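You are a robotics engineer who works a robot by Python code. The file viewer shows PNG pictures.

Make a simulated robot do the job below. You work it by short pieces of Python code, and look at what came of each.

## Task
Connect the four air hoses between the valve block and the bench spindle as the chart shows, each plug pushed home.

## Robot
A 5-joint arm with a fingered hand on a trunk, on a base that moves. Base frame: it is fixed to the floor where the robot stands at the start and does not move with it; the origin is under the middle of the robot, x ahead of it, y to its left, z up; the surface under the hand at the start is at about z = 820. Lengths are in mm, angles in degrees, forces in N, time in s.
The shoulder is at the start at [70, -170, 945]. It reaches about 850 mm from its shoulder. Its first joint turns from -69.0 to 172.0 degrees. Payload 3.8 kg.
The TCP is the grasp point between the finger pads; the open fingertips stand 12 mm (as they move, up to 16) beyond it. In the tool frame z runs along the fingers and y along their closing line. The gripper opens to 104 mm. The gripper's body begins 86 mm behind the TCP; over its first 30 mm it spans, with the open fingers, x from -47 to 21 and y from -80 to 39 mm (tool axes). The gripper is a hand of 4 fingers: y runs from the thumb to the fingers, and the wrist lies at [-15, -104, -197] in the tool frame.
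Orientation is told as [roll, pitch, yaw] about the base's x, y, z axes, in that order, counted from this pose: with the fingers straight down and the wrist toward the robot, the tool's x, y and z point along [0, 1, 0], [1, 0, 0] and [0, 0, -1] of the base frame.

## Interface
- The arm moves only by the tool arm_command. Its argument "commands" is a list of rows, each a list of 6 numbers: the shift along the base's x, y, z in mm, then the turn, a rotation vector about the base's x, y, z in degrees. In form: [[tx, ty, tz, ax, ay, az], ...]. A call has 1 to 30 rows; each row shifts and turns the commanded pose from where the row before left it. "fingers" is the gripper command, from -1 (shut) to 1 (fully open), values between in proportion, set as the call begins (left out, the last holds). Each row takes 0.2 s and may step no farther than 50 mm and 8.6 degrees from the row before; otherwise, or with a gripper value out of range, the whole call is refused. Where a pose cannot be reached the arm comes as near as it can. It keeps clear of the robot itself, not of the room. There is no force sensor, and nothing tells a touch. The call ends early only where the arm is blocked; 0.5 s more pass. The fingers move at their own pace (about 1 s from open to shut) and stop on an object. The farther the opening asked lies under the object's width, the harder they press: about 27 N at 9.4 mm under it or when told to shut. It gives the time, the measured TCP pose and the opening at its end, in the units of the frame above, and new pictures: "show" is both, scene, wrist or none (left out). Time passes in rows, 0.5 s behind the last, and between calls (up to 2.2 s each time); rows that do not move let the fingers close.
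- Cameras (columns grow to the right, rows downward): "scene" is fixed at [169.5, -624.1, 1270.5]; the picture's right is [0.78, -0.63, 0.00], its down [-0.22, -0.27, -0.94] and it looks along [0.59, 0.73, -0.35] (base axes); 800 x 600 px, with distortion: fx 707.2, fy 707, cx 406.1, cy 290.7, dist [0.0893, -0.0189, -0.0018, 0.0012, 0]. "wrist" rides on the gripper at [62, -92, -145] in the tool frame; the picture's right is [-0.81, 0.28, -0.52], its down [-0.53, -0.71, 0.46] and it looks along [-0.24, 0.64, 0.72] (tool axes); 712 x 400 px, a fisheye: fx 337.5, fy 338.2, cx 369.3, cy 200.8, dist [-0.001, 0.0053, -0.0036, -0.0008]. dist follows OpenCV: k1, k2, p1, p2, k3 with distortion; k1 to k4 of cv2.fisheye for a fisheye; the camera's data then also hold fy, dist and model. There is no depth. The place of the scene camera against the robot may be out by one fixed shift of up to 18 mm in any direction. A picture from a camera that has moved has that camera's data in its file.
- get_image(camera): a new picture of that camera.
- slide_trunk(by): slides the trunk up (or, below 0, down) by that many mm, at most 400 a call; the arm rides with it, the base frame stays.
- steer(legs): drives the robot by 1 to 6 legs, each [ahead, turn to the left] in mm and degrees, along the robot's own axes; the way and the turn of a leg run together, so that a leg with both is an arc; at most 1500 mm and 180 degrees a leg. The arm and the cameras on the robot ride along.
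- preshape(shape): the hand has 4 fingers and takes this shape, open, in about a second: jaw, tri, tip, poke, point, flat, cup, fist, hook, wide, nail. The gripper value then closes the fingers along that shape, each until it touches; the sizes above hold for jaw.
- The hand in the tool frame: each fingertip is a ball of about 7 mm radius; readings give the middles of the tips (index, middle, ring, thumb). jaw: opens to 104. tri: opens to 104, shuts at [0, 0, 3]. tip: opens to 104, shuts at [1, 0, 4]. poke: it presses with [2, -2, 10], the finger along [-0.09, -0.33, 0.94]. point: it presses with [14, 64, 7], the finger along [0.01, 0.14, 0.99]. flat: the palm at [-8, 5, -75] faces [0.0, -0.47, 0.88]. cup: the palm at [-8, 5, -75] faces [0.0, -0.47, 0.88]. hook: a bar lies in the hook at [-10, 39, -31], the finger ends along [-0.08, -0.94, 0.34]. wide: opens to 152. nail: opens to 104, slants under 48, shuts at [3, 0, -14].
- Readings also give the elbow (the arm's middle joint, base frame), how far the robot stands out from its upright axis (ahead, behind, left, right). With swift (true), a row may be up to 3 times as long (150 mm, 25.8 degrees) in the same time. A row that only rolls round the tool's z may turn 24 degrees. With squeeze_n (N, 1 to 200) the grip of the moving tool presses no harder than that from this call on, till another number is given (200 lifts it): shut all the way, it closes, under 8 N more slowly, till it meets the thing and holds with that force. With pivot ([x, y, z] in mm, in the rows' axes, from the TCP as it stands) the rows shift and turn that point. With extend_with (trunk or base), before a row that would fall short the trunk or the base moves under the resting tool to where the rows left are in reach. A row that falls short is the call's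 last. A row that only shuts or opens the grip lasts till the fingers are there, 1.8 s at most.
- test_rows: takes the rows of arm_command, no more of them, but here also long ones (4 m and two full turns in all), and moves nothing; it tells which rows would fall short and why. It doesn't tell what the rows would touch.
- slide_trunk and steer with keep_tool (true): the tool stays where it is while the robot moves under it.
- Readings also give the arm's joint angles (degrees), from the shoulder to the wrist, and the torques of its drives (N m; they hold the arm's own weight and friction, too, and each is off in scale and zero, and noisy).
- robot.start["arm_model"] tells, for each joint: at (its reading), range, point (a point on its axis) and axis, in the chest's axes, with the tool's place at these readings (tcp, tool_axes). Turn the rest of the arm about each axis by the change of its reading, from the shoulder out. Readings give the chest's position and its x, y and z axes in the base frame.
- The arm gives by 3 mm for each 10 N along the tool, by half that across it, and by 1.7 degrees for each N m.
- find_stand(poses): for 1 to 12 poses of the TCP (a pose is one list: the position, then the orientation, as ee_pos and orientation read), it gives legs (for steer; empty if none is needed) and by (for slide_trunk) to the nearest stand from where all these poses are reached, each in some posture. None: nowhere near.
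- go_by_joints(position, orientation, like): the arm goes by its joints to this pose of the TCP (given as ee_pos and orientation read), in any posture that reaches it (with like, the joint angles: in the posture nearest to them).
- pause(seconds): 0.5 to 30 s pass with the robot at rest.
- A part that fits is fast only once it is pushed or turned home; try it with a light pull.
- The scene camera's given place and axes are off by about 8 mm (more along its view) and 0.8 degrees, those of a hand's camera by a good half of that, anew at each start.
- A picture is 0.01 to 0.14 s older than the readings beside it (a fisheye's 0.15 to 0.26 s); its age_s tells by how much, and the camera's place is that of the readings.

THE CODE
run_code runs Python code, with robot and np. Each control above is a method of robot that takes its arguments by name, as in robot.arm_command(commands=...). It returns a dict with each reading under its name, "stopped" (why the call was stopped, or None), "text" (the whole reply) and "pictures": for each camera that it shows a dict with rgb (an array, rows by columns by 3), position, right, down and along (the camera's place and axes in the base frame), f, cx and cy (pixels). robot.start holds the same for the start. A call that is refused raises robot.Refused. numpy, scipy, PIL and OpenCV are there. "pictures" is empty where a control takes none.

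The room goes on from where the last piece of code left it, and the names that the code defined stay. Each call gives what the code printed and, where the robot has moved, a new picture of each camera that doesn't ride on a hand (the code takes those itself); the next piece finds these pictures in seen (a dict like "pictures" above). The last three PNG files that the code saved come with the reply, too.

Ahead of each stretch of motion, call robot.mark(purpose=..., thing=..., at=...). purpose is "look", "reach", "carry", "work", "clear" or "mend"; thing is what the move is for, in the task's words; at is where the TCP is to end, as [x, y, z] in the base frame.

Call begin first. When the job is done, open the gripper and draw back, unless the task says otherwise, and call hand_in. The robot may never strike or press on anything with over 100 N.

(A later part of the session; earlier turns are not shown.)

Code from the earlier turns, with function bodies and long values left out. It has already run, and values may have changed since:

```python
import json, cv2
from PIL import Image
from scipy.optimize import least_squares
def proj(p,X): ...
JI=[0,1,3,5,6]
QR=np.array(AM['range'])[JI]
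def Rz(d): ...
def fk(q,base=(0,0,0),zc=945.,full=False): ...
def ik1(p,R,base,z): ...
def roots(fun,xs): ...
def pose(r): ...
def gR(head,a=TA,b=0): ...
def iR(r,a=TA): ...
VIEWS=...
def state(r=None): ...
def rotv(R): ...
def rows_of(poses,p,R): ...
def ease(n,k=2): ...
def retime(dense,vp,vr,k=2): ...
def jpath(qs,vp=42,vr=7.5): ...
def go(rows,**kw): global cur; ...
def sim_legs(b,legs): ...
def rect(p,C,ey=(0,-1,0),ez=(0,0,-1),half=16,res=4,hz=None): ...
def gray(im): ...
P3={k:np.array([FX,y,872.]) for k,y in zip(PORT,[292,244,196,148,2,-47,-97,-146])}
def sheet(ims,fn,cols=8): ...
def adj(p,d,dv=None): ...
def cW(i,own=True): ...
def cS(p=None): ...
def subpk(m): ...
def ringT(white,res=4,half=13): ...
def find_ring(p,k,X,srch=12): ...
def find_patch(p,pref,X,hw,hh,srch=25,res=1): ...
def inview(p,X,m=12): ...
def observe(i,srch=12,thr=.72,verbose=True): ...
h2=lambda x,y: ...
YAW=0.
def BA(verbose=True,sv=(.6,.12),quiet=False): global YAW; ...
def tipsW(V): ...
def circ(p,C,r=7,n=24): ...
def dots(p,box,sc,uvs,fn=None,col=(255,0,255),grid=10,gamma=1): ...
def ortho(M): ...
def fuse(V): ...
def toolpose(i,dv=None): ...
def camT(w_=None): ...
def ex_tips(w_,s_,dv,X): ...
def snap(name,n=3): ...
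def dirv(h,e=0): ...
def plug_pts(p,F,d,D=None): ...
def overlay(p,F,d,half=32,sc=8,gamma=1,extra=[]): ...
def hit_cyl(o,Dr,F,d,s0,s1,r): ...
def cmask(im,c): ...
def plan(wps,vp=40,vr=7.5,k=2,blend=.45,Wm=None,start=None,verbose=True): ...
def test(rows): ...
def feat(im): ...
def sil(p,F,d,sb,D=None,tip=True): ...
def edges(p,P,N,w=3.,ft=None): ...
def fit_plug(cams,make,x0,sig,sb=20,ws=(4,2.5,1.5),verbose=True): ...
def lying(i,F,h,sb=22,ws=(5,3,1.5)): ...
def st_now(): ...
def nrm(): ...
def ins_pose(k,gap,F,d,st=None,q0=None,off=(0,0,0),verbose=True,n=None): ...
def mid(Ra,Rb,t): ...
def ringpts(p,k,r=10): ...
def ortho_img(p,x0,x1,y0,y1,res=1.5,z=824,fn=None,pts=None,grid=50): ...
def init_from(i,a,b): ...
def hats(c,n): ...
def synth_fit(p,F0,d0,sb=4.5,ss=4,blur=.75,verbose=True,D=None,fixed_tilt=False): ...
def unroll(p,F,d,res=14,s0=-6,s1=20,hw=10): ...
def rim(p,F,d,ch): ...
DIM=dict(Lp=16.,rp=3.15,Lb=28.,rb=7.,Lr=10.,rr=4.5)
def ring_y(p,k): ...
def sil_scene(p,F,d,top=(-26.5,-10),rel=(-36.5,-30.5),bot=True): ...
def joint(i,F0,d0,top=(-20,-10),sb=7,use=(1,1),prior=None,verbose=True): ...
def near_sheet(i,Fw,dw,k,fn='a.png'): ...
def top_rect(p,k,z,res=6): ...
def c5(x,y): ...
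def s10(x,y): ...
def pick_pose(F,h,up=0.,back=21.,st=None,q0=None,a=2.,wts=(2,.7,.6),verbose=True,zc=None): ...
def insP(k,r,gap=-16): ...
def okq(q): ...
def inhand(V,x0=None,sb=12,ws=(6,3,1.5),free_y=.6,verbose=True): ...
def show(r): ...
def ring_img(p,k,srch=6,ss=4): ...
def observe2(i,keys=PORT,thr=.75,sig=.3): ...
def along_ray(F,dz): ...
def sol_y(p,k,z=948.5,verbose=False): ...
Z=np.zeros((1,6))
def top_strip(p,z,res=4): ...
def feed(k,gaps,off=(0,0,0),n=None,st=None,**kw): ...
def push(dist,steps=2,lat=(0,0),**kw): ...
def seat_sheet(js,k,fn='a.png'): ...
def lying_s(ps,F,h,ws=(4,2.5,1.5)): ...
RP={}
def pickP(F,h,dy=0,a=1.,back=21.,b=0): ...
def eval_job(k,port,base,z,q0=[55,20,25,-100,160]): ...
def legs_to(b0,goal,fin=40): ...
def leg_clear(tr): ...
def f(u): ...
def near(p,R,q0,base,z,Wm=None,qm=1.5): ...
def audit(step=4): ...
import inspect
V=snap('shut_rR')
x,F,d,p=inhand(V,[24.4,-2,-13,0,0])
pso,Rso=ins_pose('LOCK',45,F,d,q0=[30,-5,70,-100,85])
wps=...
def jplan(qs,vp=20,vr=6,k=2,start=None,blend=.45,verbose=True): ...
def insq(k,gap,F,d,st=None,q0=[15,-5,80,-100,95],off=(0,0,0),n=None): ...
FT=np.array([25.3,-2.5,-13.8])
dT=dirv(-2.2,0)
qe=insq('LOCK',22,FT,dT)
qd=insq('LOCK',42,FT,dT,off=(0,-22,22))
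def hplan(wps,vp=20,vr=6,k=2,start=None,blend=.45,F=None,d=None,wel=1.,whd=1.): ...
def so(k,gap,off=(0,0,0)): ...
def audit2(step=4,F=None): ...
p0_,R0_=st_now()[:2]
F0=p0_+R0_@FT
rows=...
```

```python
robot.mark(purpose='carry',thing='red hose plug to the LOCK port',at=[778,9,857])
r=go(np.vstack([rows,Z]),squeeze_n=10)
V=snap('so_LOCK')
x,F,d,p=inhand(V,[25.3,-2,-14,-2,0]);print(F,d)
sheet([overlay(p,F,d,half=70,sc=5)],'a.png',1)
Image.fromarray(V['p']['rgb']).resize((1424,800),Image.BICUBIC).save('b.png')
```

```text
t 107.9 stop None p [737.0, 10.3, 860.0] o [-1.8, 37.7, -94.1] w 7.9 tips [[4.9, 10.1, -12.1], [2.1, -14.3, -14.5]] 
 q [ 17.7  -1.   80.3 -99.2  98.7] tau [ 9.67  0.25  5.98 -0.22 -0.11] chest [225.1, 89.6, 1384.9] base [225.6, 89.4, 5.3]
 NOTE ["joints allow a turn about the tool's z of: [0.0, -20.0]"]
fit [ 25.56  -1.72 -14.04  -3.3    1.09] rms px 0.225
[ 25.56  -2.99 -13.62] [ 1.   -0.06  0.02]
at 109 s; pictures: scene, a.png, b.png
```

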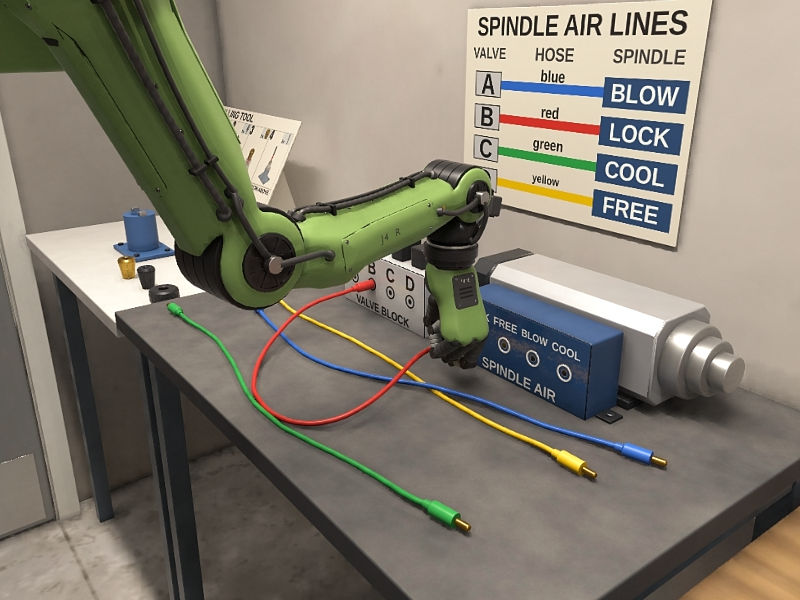

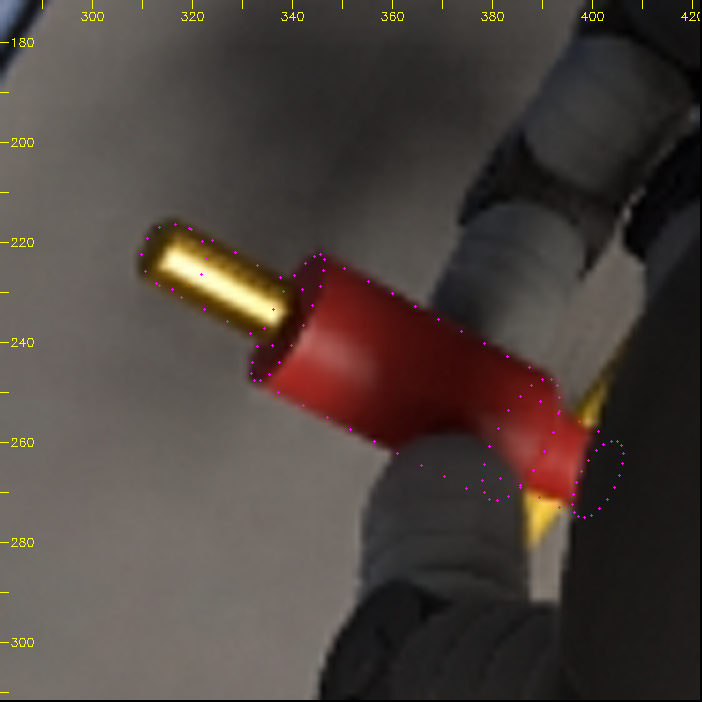

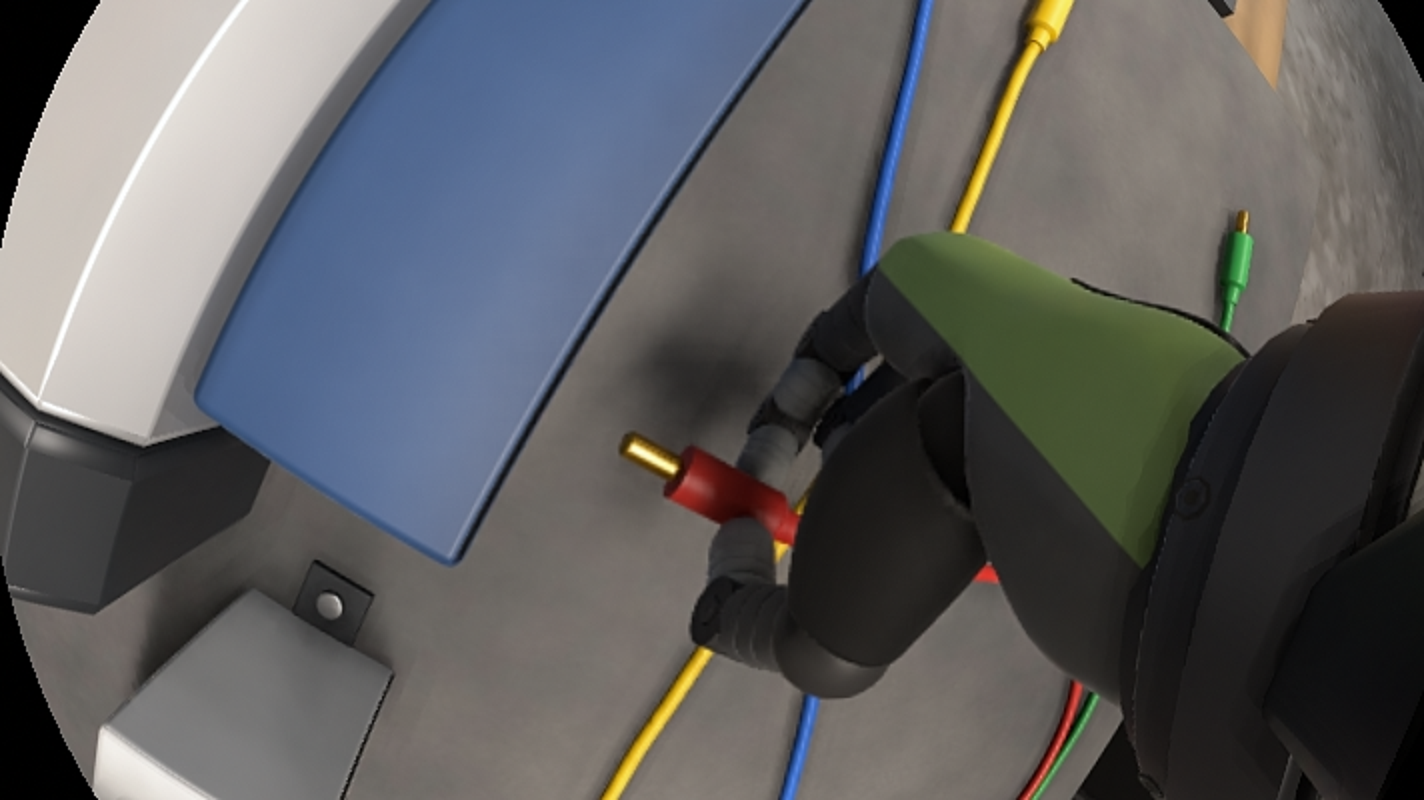

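```python
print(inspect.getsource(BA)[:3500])
i=len(VIEWS)-1
tp,tR=toolpose(i);print('tool',tp,V['tp'],V['r']['ee_pos'],'cam',cW(i)['position'])
print('face',tp+tR@F,'pin',tp+tR@(F+16*d),'dir',tR@d,'port',P3['LOCK'])
cS_=(P3['LOCK']+P3['COOL'])/2;ex=nrm();ey=Rz(YAW)[:,1]
def blockpts(c,hw=107.5,top=49.5,dep=58):
    t=np.linspace(0,1,60)[:,None];A=c+hw*ey+[0,0,top];B=c-hw*ey+[0,0,top]
    return np.vstack([A+(B-A)*t,A+dep*ex*t[::3],B+dep*ex*t[::3],A+dep*ex+(B-A)*t])
cV_=(P3['A']+P3['D'])/2
dots(cW(i),(0,0,430,400),3,[proj(cW(i),blockpts(cS_)),proj(cW(i),blockpts(cV_))],'a.png',grid=50);
u=proj(cS(),P3['LOCK']);dots(cS(V['s']),(u[0]-70,u[1]-60,u[0]+70,u[1]+45),8,[plug_pts(cS(),tp+tR@F,tR@d),ringpts(cS(),'LOCK'),ringpts(cS(),'FREE')],'b.png',gamma=.7);
```

```text
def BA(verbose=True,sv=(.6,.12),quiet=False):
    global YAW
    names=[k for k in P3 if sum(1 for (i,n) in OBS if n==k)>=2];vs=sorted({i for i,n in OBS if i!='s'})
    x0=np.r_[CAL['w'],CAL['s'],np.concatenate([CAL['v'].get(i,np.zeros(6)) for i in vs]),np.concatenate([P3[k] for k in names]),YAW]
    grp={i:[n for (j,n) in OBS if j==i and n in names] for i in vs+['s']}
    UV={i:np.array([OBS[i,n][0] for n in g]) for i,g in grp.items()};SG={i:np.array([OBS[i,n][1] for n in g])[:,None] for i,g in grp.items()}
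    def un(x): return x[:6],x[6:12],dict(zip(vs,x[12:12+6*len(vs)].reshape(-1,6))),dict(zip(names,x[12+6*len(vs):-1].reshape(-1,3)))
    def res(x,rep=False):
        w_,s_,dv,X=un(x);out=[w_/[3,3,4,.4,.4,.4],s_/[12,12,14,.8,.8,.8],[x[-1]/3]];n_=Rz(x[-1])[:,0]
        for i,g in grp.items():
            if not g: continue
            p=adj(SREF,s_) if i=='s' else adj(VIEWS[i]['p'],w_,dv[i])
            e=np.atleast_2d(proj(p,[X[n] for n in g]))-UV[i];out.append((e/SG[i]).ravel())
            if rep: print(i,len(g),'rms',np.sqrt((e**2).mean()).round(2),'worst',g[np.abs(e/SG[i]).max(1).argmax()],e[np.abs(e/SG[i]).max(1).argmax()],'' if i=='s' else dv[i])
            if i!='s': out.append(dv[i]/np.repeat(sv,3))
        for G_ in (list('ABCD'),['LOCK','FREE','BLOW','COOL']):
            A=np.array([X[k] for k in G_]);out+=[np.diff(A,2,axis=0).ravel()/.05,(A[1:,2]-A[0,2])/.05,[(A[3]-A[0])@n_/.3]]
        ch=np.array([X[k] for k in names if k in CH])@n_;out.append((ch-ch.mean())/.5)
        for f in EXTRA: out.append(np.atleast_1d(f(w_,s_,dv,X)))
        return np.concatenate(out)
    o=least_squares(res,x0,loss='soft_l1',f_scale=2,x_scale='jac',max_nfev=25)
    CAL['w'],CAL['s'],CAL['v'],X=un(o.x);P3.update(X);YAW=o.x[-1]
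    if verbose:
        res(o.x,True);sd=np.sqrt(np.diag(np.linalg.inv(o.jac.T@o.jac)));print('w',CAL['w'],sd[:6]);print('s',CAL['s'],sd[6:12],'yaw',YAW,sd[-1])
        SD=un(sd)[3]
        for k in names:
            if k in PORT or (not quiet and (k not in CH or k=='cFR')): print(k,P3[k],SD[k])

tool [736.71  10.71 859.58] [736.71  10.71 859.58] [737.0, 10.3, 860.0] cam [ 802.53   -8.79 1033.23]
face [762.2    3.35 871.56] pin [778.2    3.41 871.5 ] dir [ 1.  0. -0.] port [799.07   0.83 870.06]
at 109 s; pictures: a.png, b.png
```

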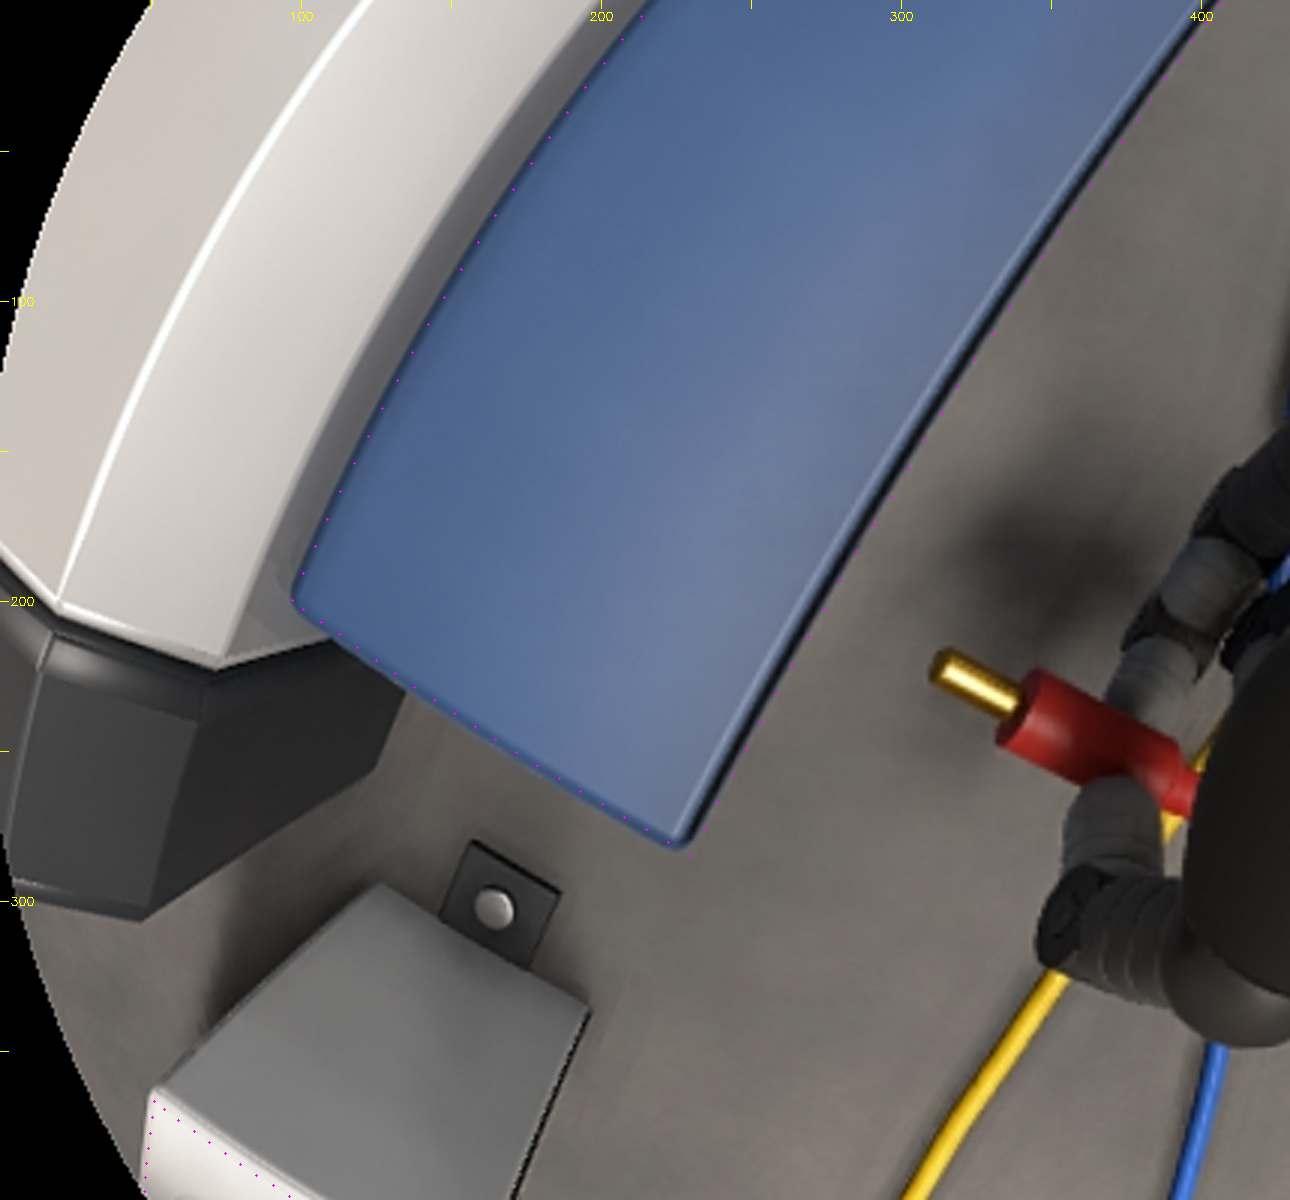

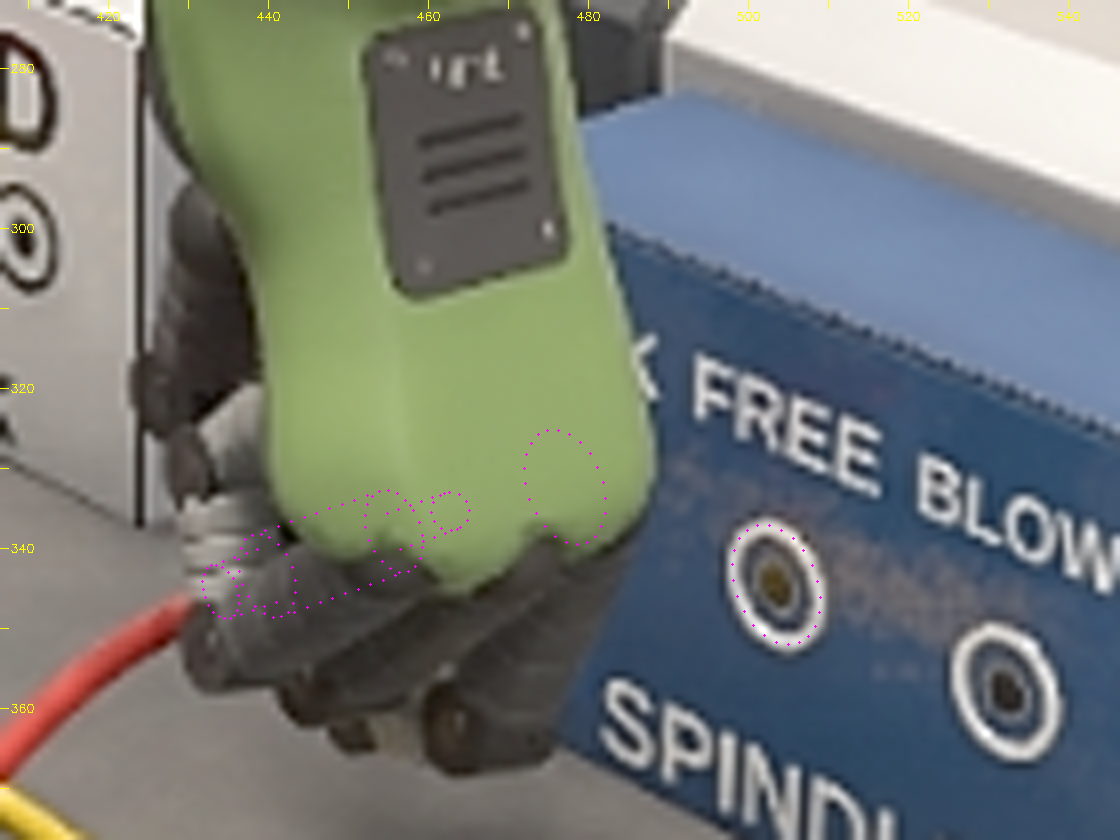

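```python
FT=along_ray(F,0.8);dT=dirv(-3.0,0.6);print(FT)
def where(i,k,F=None,d=None):
    F=FT if F is None else F;d=dT if d is None else d
    tp,tR=toolpose(i);B_=Rz(YAW).T;f=B_@(tp+tR@F-P3[k]);dd=B_@(tR@d)
    print('face rel. port',f.round(2),'pin',(f+16*dd).round(2),'head %.1f el %.1f'%(np.degrees(dd[1]),np.degrees(dd[2])));return f,dd
where(-1,'LOCK')
r=feed('LOCK',[16,9,4])
V=snap('near_LOCK');x,F,d,p=inhand(V,x);where(-1,'LOCK',along_ray(F,.8),d);where(-1,'LOCK')
i=len(VIEWS)-1
dots(cW(i),(180,120,430,320),5,[proj(cW(i),blockpts(cS_)),plug_pts(p,F,d),ringpts(cW(i),'LOCK',4)],'a.png',grid=50);
```

```text
[ 25.34  -2.44 -12.82]
face rel. port [-37.16   1.78   0.54] pin [-21.16   2.03   0.54] head 0.9 el -0.0
first row [ 5.24 -1.52 -0.57 -0.19 -0.01 -0.92]
t 109.5 stop None p [754.6, 8.6, 859.1] o [-2.2, 37.3, -95.3] w 7.9 tips [[4.9, 10.1, -12.1], [2.1, -14.3, -14.5]] 
 q [ 21.1  -0.6  75.2 -97.8  99.4] tau [11.07  0.96  5.74 -0.09 -0.16] chest [225.2, 89.5, 1384.9] base [225.6, 89.4, 5.3]
 NOTE ["joints allow a turn about the tool's z of: [0.0, -20.0]"]
fit [ 22.37   0.45 -10.92 -11.01 -10.93] rms px 0.42
face rel. port [-22.76  -0.11   0.66] pin [-7.21 -0.29  4.42] head -0.7 el 13.5
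face rel. port [-19.57   0.13  -0.33] pin [-3.57  0.16 -0.43] head 0.1 el -0.4
at 110 s; pictures: scene, a.png
```

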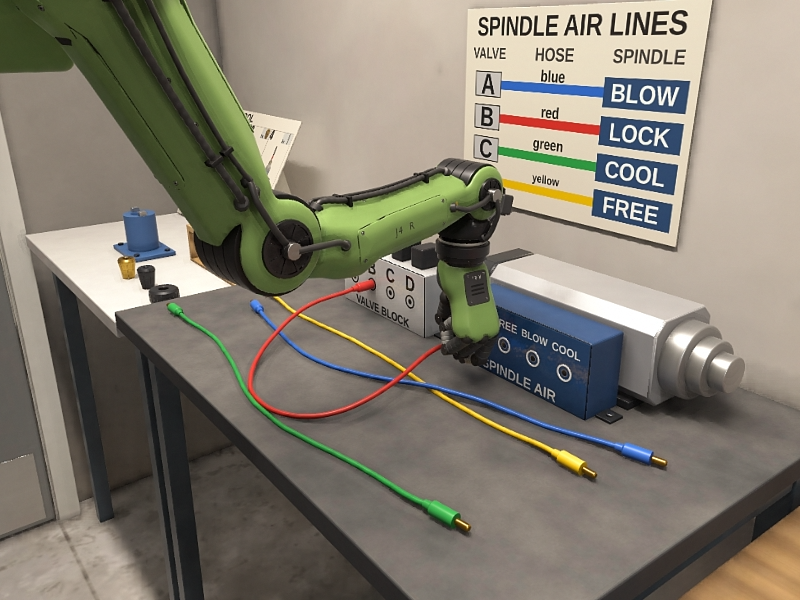

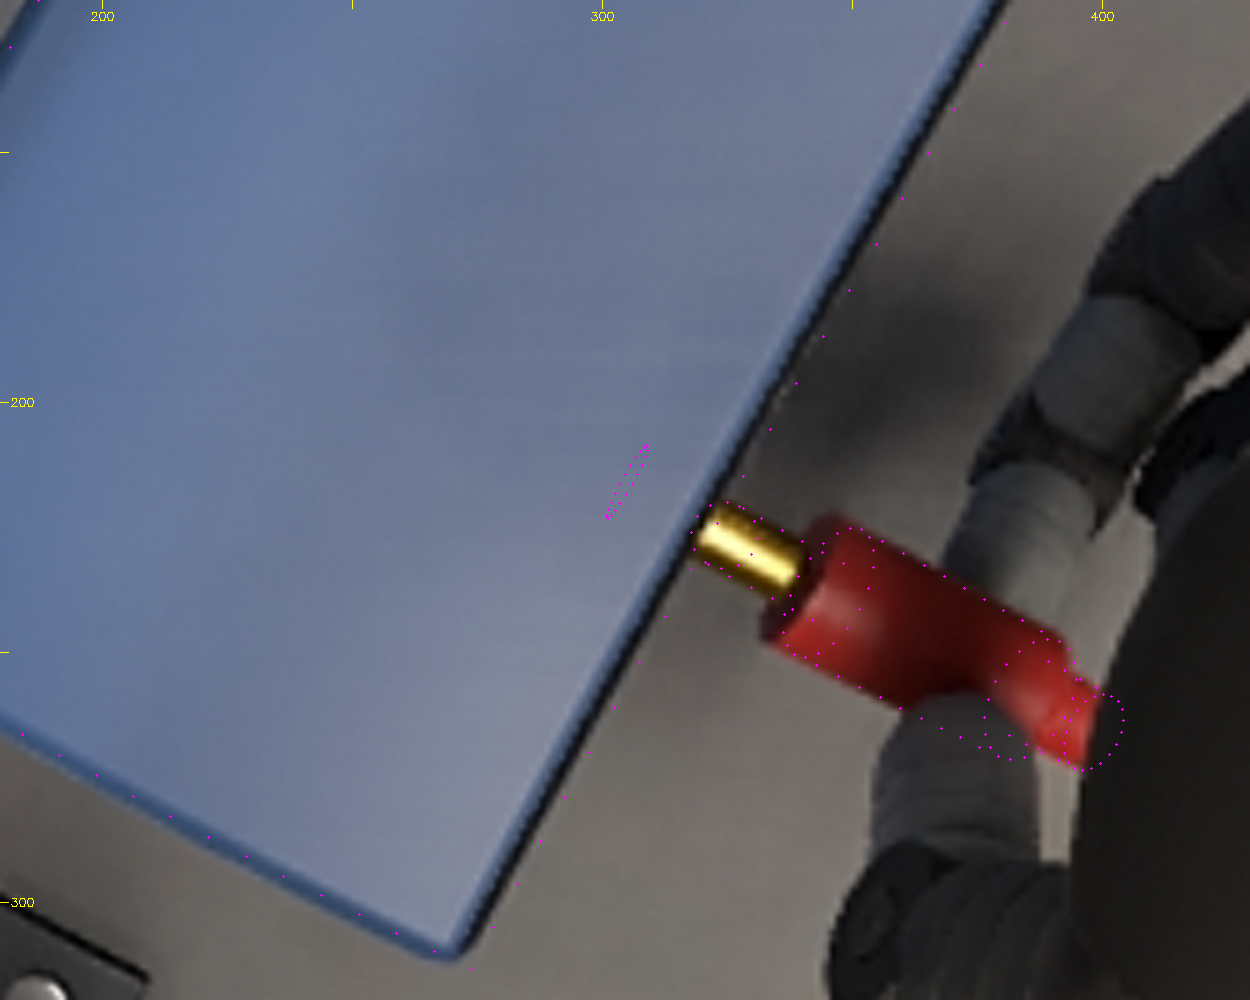

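```python
robot.mark(purpose='work',thing='red hose plug into the LOCK port',at=[778,8,859])
r=feed('LOCK',[1.5,-1,-3.5,-6,-9],off=(0,.5,0),squeeze_n=14)
V=snap('in_LOCK');where(-1,'LOCK')
def inview_(i,k,fn='a.png',c=None):
    i=i%len(VIEWS);p=dict(camT(),rgb=VIEWS[i]['p']['rgb']);c=(cV_ if k in 'ABCD' else cS_) if c is None else c
    a=dots(cW(i),(270,170,430,310),5,[proj(cW(i),blockpts(c)),plug_pts(p,FT,dT)],grid=50,gamma=.8)
    u=proj(cS(),P3[k]);b=dots(cS(VIEWS[i]['s']),(u[0]-55,u[1]-35,u[0]+25,u[1]+35),10,[ringpts(cS(),k)],gamma=.7)
    sheet([a,b],fn,2)
inview_(-1,'LOCK')
```

```text
first row [ 2.15  0.34  0.15 -0.07 -0.38 -0.08]
t 111.5 stop None p [764.6, 7.1, 858.3] o [-1.4, 37.2, -94.6] w 8.1 tips [[2.2, 9.8, -13.7], [2.1, -14.3, -14.5]] 
 q [ 22.6  -0.4  72.7 -96.3  99.3] tau [13.68  1.72  6.81  0.59 -0.05] chest [224.7, 89.7, 1383.8] base [225.5, 89.4, 5.3]
 NOTE ["joints allow a turn about the tool's z of: [0.0, -20.0]"]
face rel. port [-9.57 -0.78 -0.81] pin [ 6.43 -0.73 -0.75] head 0.2 el 0.2
at 111 s; pictures: scene, a.png
```

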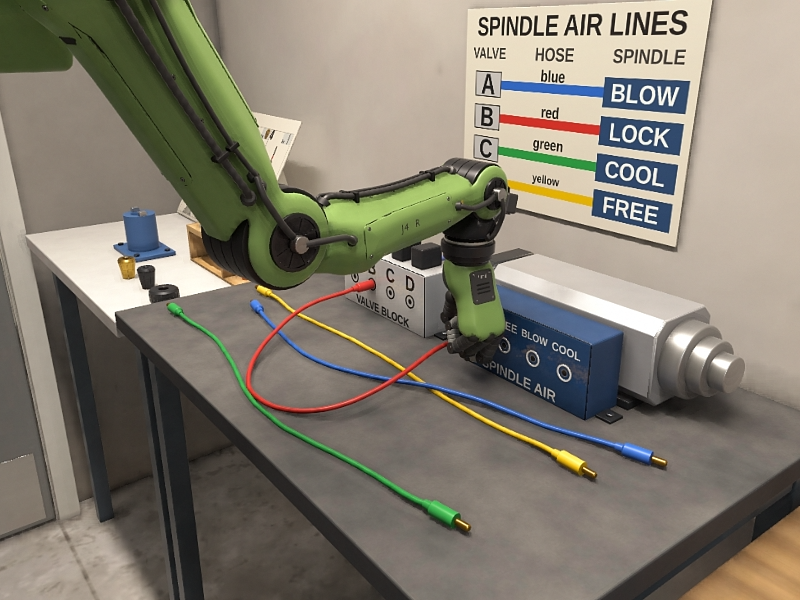

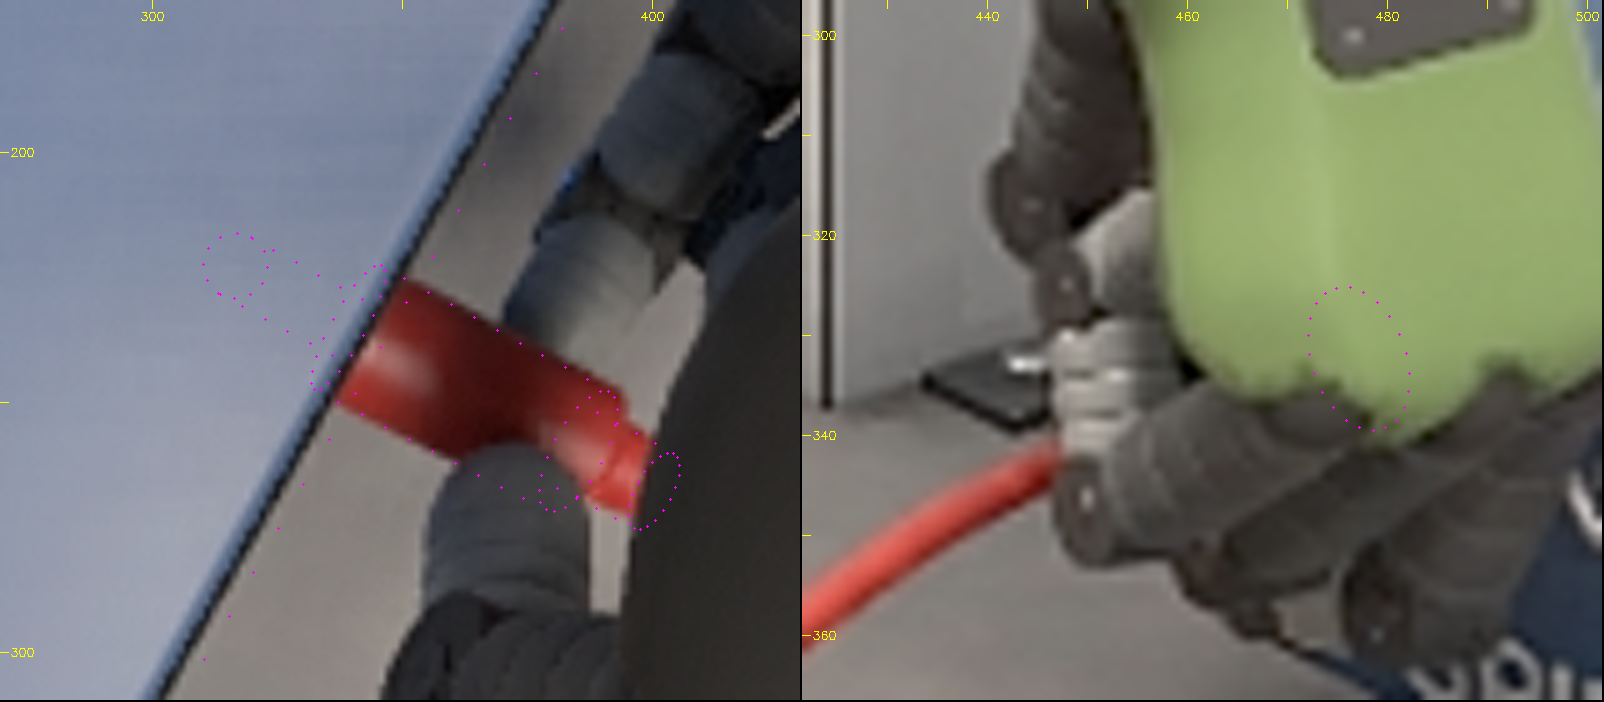

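```python
r=feed('LOCK',[-12,-15,-18,-21,-23.5],off=(0,1.0,0.3),squeeze_n=22)
V=snap('home_LOCK');where(-1,'LOCK');inview_(-1,'LOCK')
```

```text
first row [ 5.57  1.75  1.22  0.03  0.22 -0.2 ]
t 112.7 stop None p [776.9, 9.5, 858.3] o [-2.2, 36.9, -95.8] w 6.9 tips [[2.8, 10.0, -12.8], [1.5, -12.7, -15.0]] 
 q [ 25.8  -0.4  67.6 -95.2  99.9] tau [19.53  1.71  9.15  3.05  0.22] chest [223.2, 90.5, 1383.1] base [225.5, 89.4, 5.3]
 NOTE ["joints allow a turn about the tool's z of: [0.0, -20.0]"]
face rel. port [ 3.19  0.5  -0.88] pin [19.19  0.38 -1.01] head -0.4 el -0.5
at 113 s; pictures: scene, a.png
```

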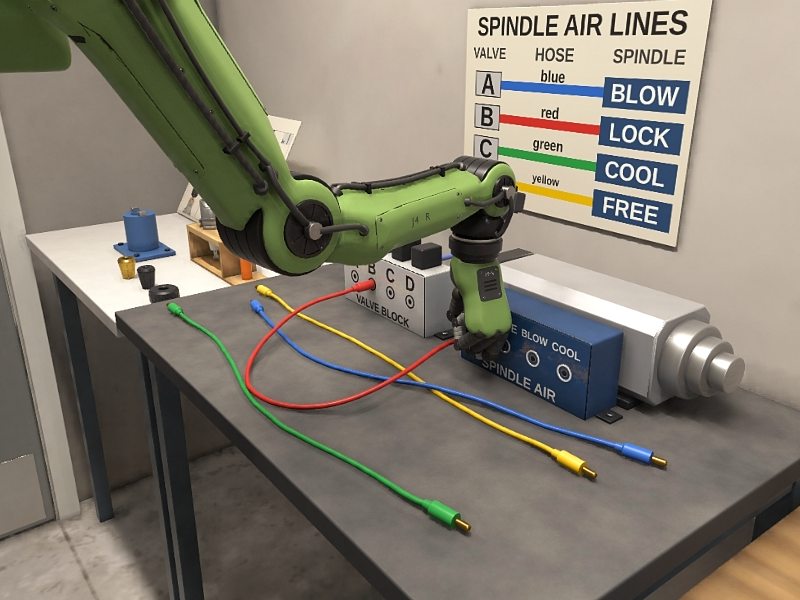

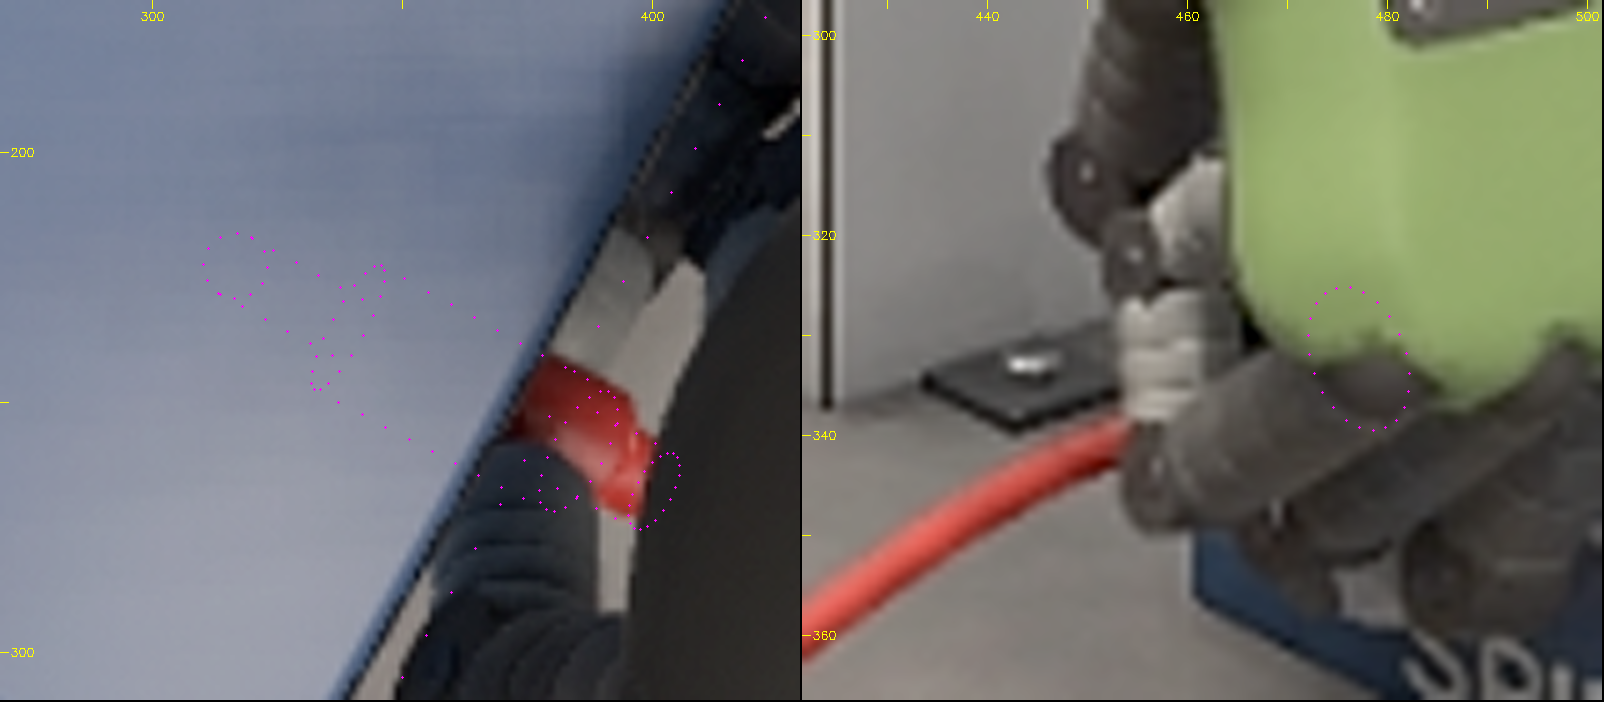

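```python
r=push(2.5,steps=1,squeeze_n=26)
V=snap('home2_LOCK');where(-1,'LOCK')
def seat_top(js,k,fn='a.png'):
    ims=[]
    for j in js:
        im=(255*(rect(cW(j),P3[k]-22*nrm(),ey=nrm(),ez=-Rz(YAW)[:,1],half=24,hz=14,res=10)/255.)**.55).astype(np.uint8).copy()
        for s_ in (0,-28,-38): X=int((24+22+s_)*10);cv2.line(im,(X,0),(X,75),(255,0,255),1);cv2.line(im,(X,205),(X,280),(255,0,255),1)
        cv2.putText(im,VIEWS[j]['name'],(300,20),0,.6,(255,255,0));ims.append(im)
    for j in js:
        c=P3[k]+[0,0,49.5]
        im=(255*(rect(cW(j),c,ey=nrm(),ez=-Rz(YAW)[:,1],half=24,hz=5,res=10)/255.)**.55).astype(np.uint8).copy();cv2.line(im,(240,0),(240,35),(255,0,255),1);ims.append(im)
    sheet(ims,fn,len(js))
seat_top([-3,-2,-1],'LOCK')
```

```text
t 113.4 stop None p [777.7, 7.8, 858.4] o [-2.3, 37.0, -95.8] w 6.8 tips [[3.9, 10.8, -13.4], [0.8, -13.5, -14.4]] 
 q [ 26.   -0.4  67.  -95.  100. ] tau [20.42  1.94  9.74  3.72  0.25] chest [221.9, 89.5, 1384.3] base [225.5, 89.4, 5.3]
 NOTE ["joints allow a turn about the tool's z of: [0.0, -20.0]"]
face rel. port [ 3.07 -0.44 -0.92] pin [19.07 -0.58 -1.07] head -0.5 el -0.5
at 113 s; pictures: scene, a.png
```

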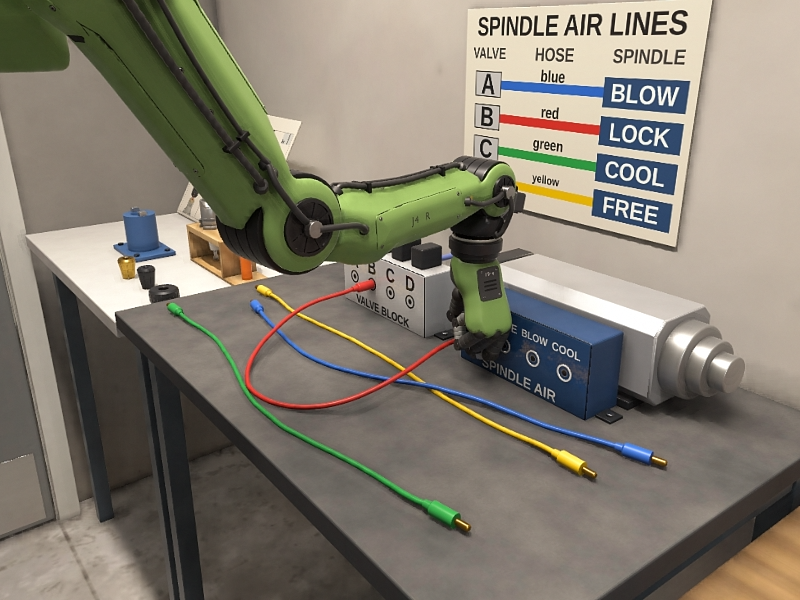

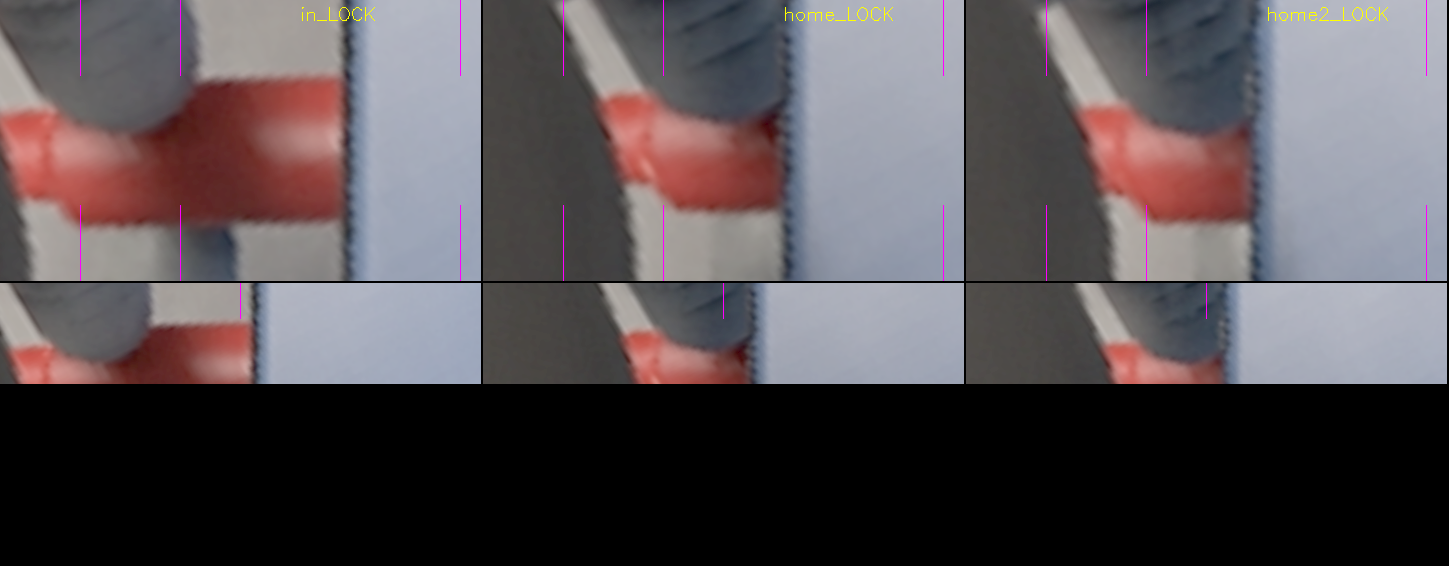

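```python
r=push(-10.5,squeeze_n=12)
V=snap('pull_LOCK');where(-1,'LOCK');seat_top([-3,-2,-1],'LOCK')
ps=cS(V['s'])
for k in 'ybg':
    RP[k]=lying_s(ps,*RP[k]);print(k,RP[k])
ortho_img(ps,440,860,-380,530,1.6,fn='b.png');
```

```text
t 114.3 stop None p [772.4, 7.5, 857.1] o [-2.3, 37.2, -96.1] w 7.1 tips [[11.7, 8.9, -13.3], [4.0, -14.2, -15.0]] 
 q [ 24.7  -0.5  69.2 -95.8 100.2] tau [16.99 -1.61  7.94  1.53 -0.19] chest [224.4, 89.6, 1382.6] base [225.7, 89.4, 5.3]
 NOTE ["joints allow a turn about the tool's z of: [0.0, -20.0]"]
face rel. port [-1.26 -0.81 -2.06] pin [14.73 -1.   -2.21] head -0.7 el -0.5
fit [ 708.64 -248.3   -91.07] rms px 0.63
y (array([ 708.64, -248.3 ,  827.3 ]), np.float64(-91.06507598369063))
fit [ 780.18 -280.42  -76.15] rms px 0.47
b (array([ 780.18, -280.42,  827.3 ]), np.float64(-76.15127769454163))
fit [ 551.92 -234.61  -81.94] rms px 0.355
g (array([ 551.92, -234.61,  827.3 ]), np.float64(-81.94368987543622))
at 114 s; pictures: scene, a.png, b.png
```

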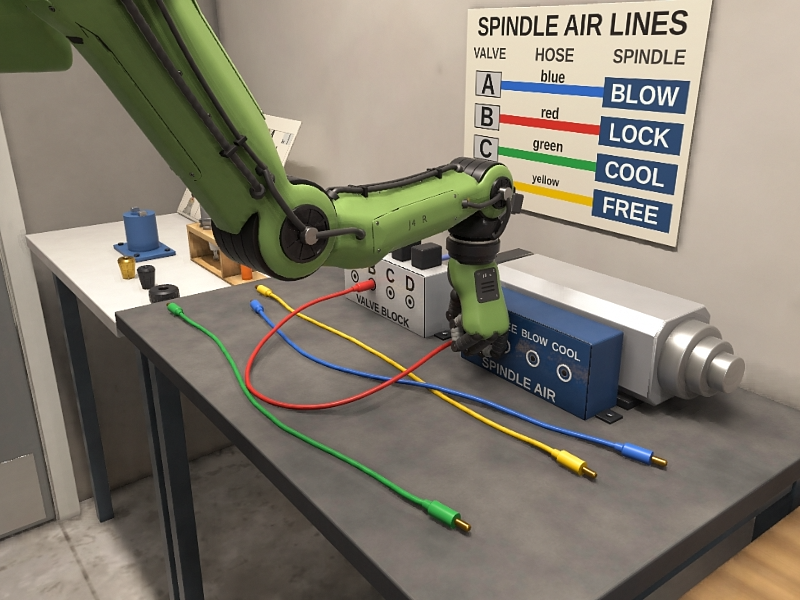

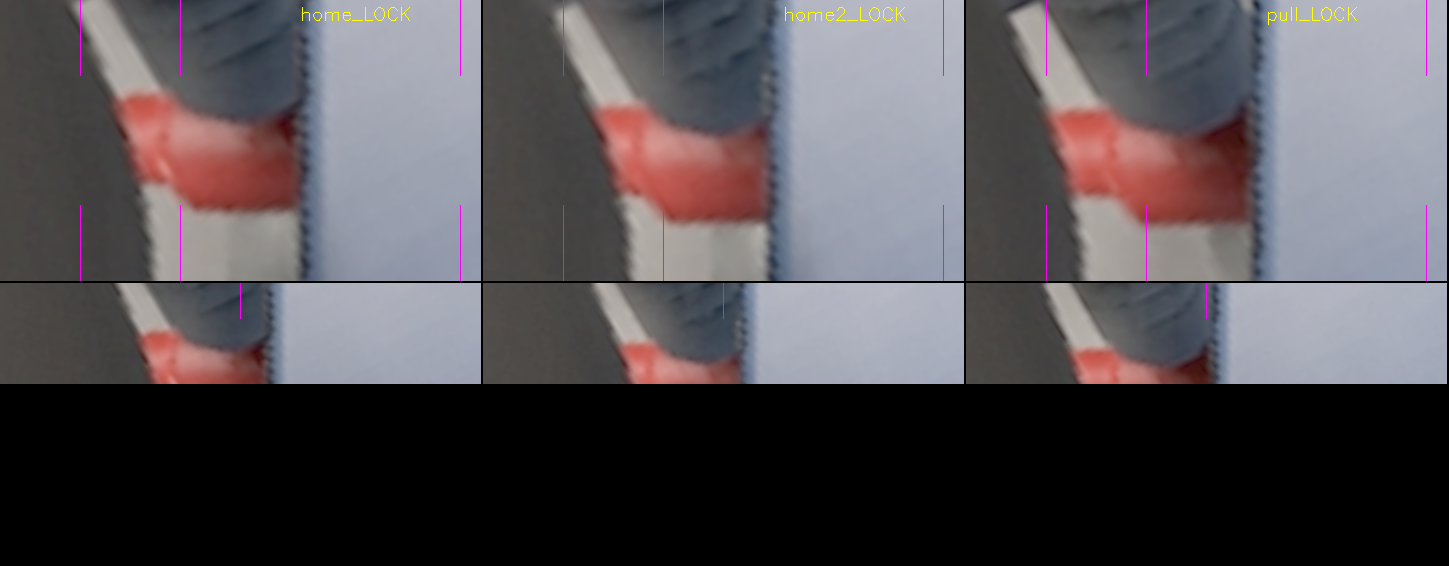

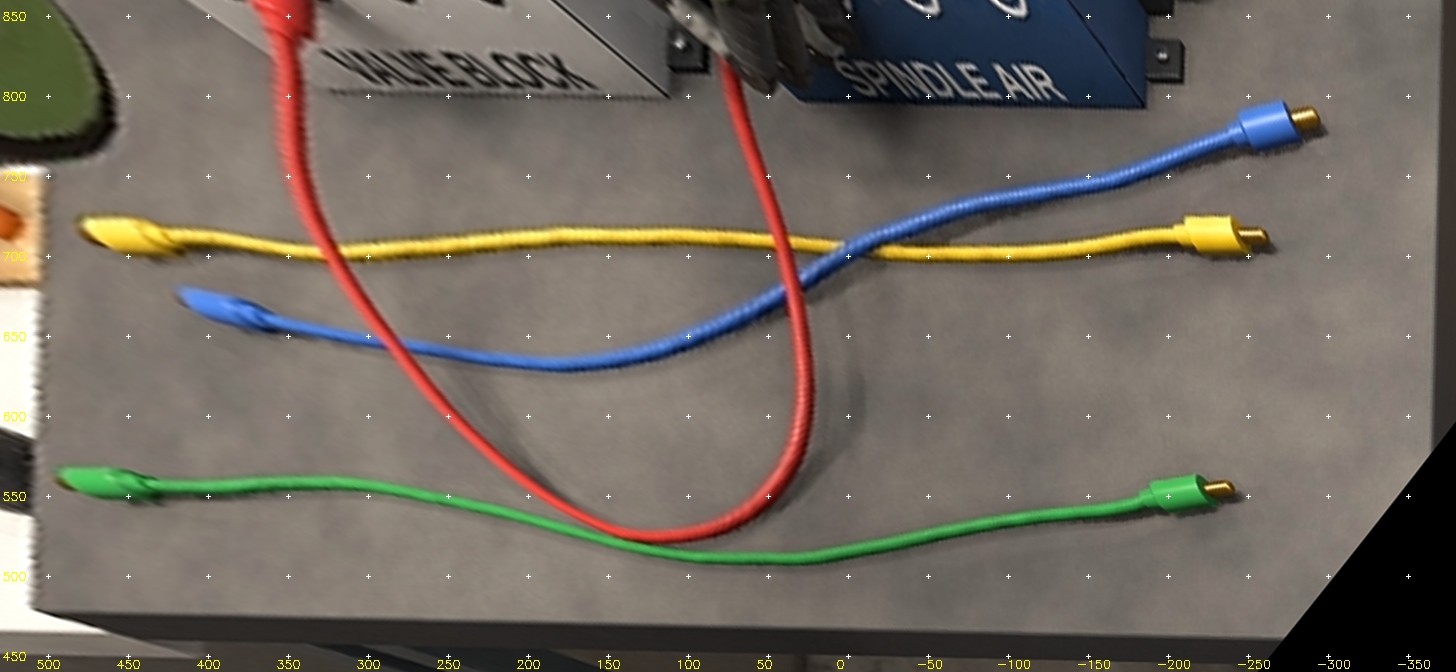

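```python
r=push(-5.5,steps=1)
V=snap('pull2_LOCK');where(-1,'LOCK');seat_top([-3,-2,-1],'LOCK')
for j in range(len(VIEWS)):
    if VIEWS[j]['name'] in('near_B2','in_B2','home_B','home2_B','home3_B','pull_B','pull2_B','after_B'):
        r_=VIEWS[j]['r'];print(VIEWS[j]['name'],r_['ee_pos'],np.array(r_['joint torques'])[JI],r_['fingertips'][0],r_['fingertips'][3])
```

```text
t 114.9 stop None p [771.1, 8.6, 857.1] o [-2.3, 37.2, -96.1] w 6.8 tips [[11.7, 8.9, -13.3], [5.5, -14.1, -14.7]] 
 q [ 24.1  -0.5  70.5 -96.3 100.2] tau [13.9  -3.04  6.83  0.15 -0.39] chest [226.3, 87.9, 1383.6] base [225.7, 89.4, 5.3]
 NOTE ["joints allow a turn about the tool's z of: [0.0, -20.0]"]
face rel. port [-2.64 -0.69 -1.66] pin [13.36 -0.88 -1.81] head -0.7 el -0.5
near_B2 [760.8, 251.2, 858.3] [11.35 10.85  4.94 -0.13 -0.09] [2.4, 9.7, -12.5] [1.0, -13.9, -14.6]
in_B2 [772.8, 249.4, 856.9] [12.69 10.95  6.16  0.5  -0.02] [2.4, 9.7, -12.5] [1.0, -13.9, -14.6]
home_B [781.3, 251.0, 855.9] [17.44 10.5   8.8   3.38  0.21] [4.1, 9.8, -13.2] [0.5, -12.6, -15.5]
home2_B [785.5, 252.0, 857.2] [17.63  9.45  8.56  3.09  0.2 ] [2.6, 10.2, -13.4] [0.5, -12.6, -15.5]
home3_B [785.4, 252.1, 857.7] [17.66 10.16  8.71  3.82  0.26] [2.6, 10.2, -13.4] [0.5, -12.6, -15.5]
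pull_B [784.1, 250.5, 857.6] [13.73  8.66  5.86  0.62 -0.15] [2.6, 10.2, -13.4] [0.9, -13.4, -15.5]
pull2_B [783.1, 251.7, 856.6] [11.03  8.69  4.49 -0.86 -0.22] [2.6, 10.2, -13.4] [0.9, -13.4, -15.5]
after_B [709.8, 252.4, 935.8] [ 8.35 11.24  4.1  -0.26 -0.11] [1.1, 20.6, -13.4] [2.6, -20.7, -14.6]
at 115 s; pictures: scene, a.png
```

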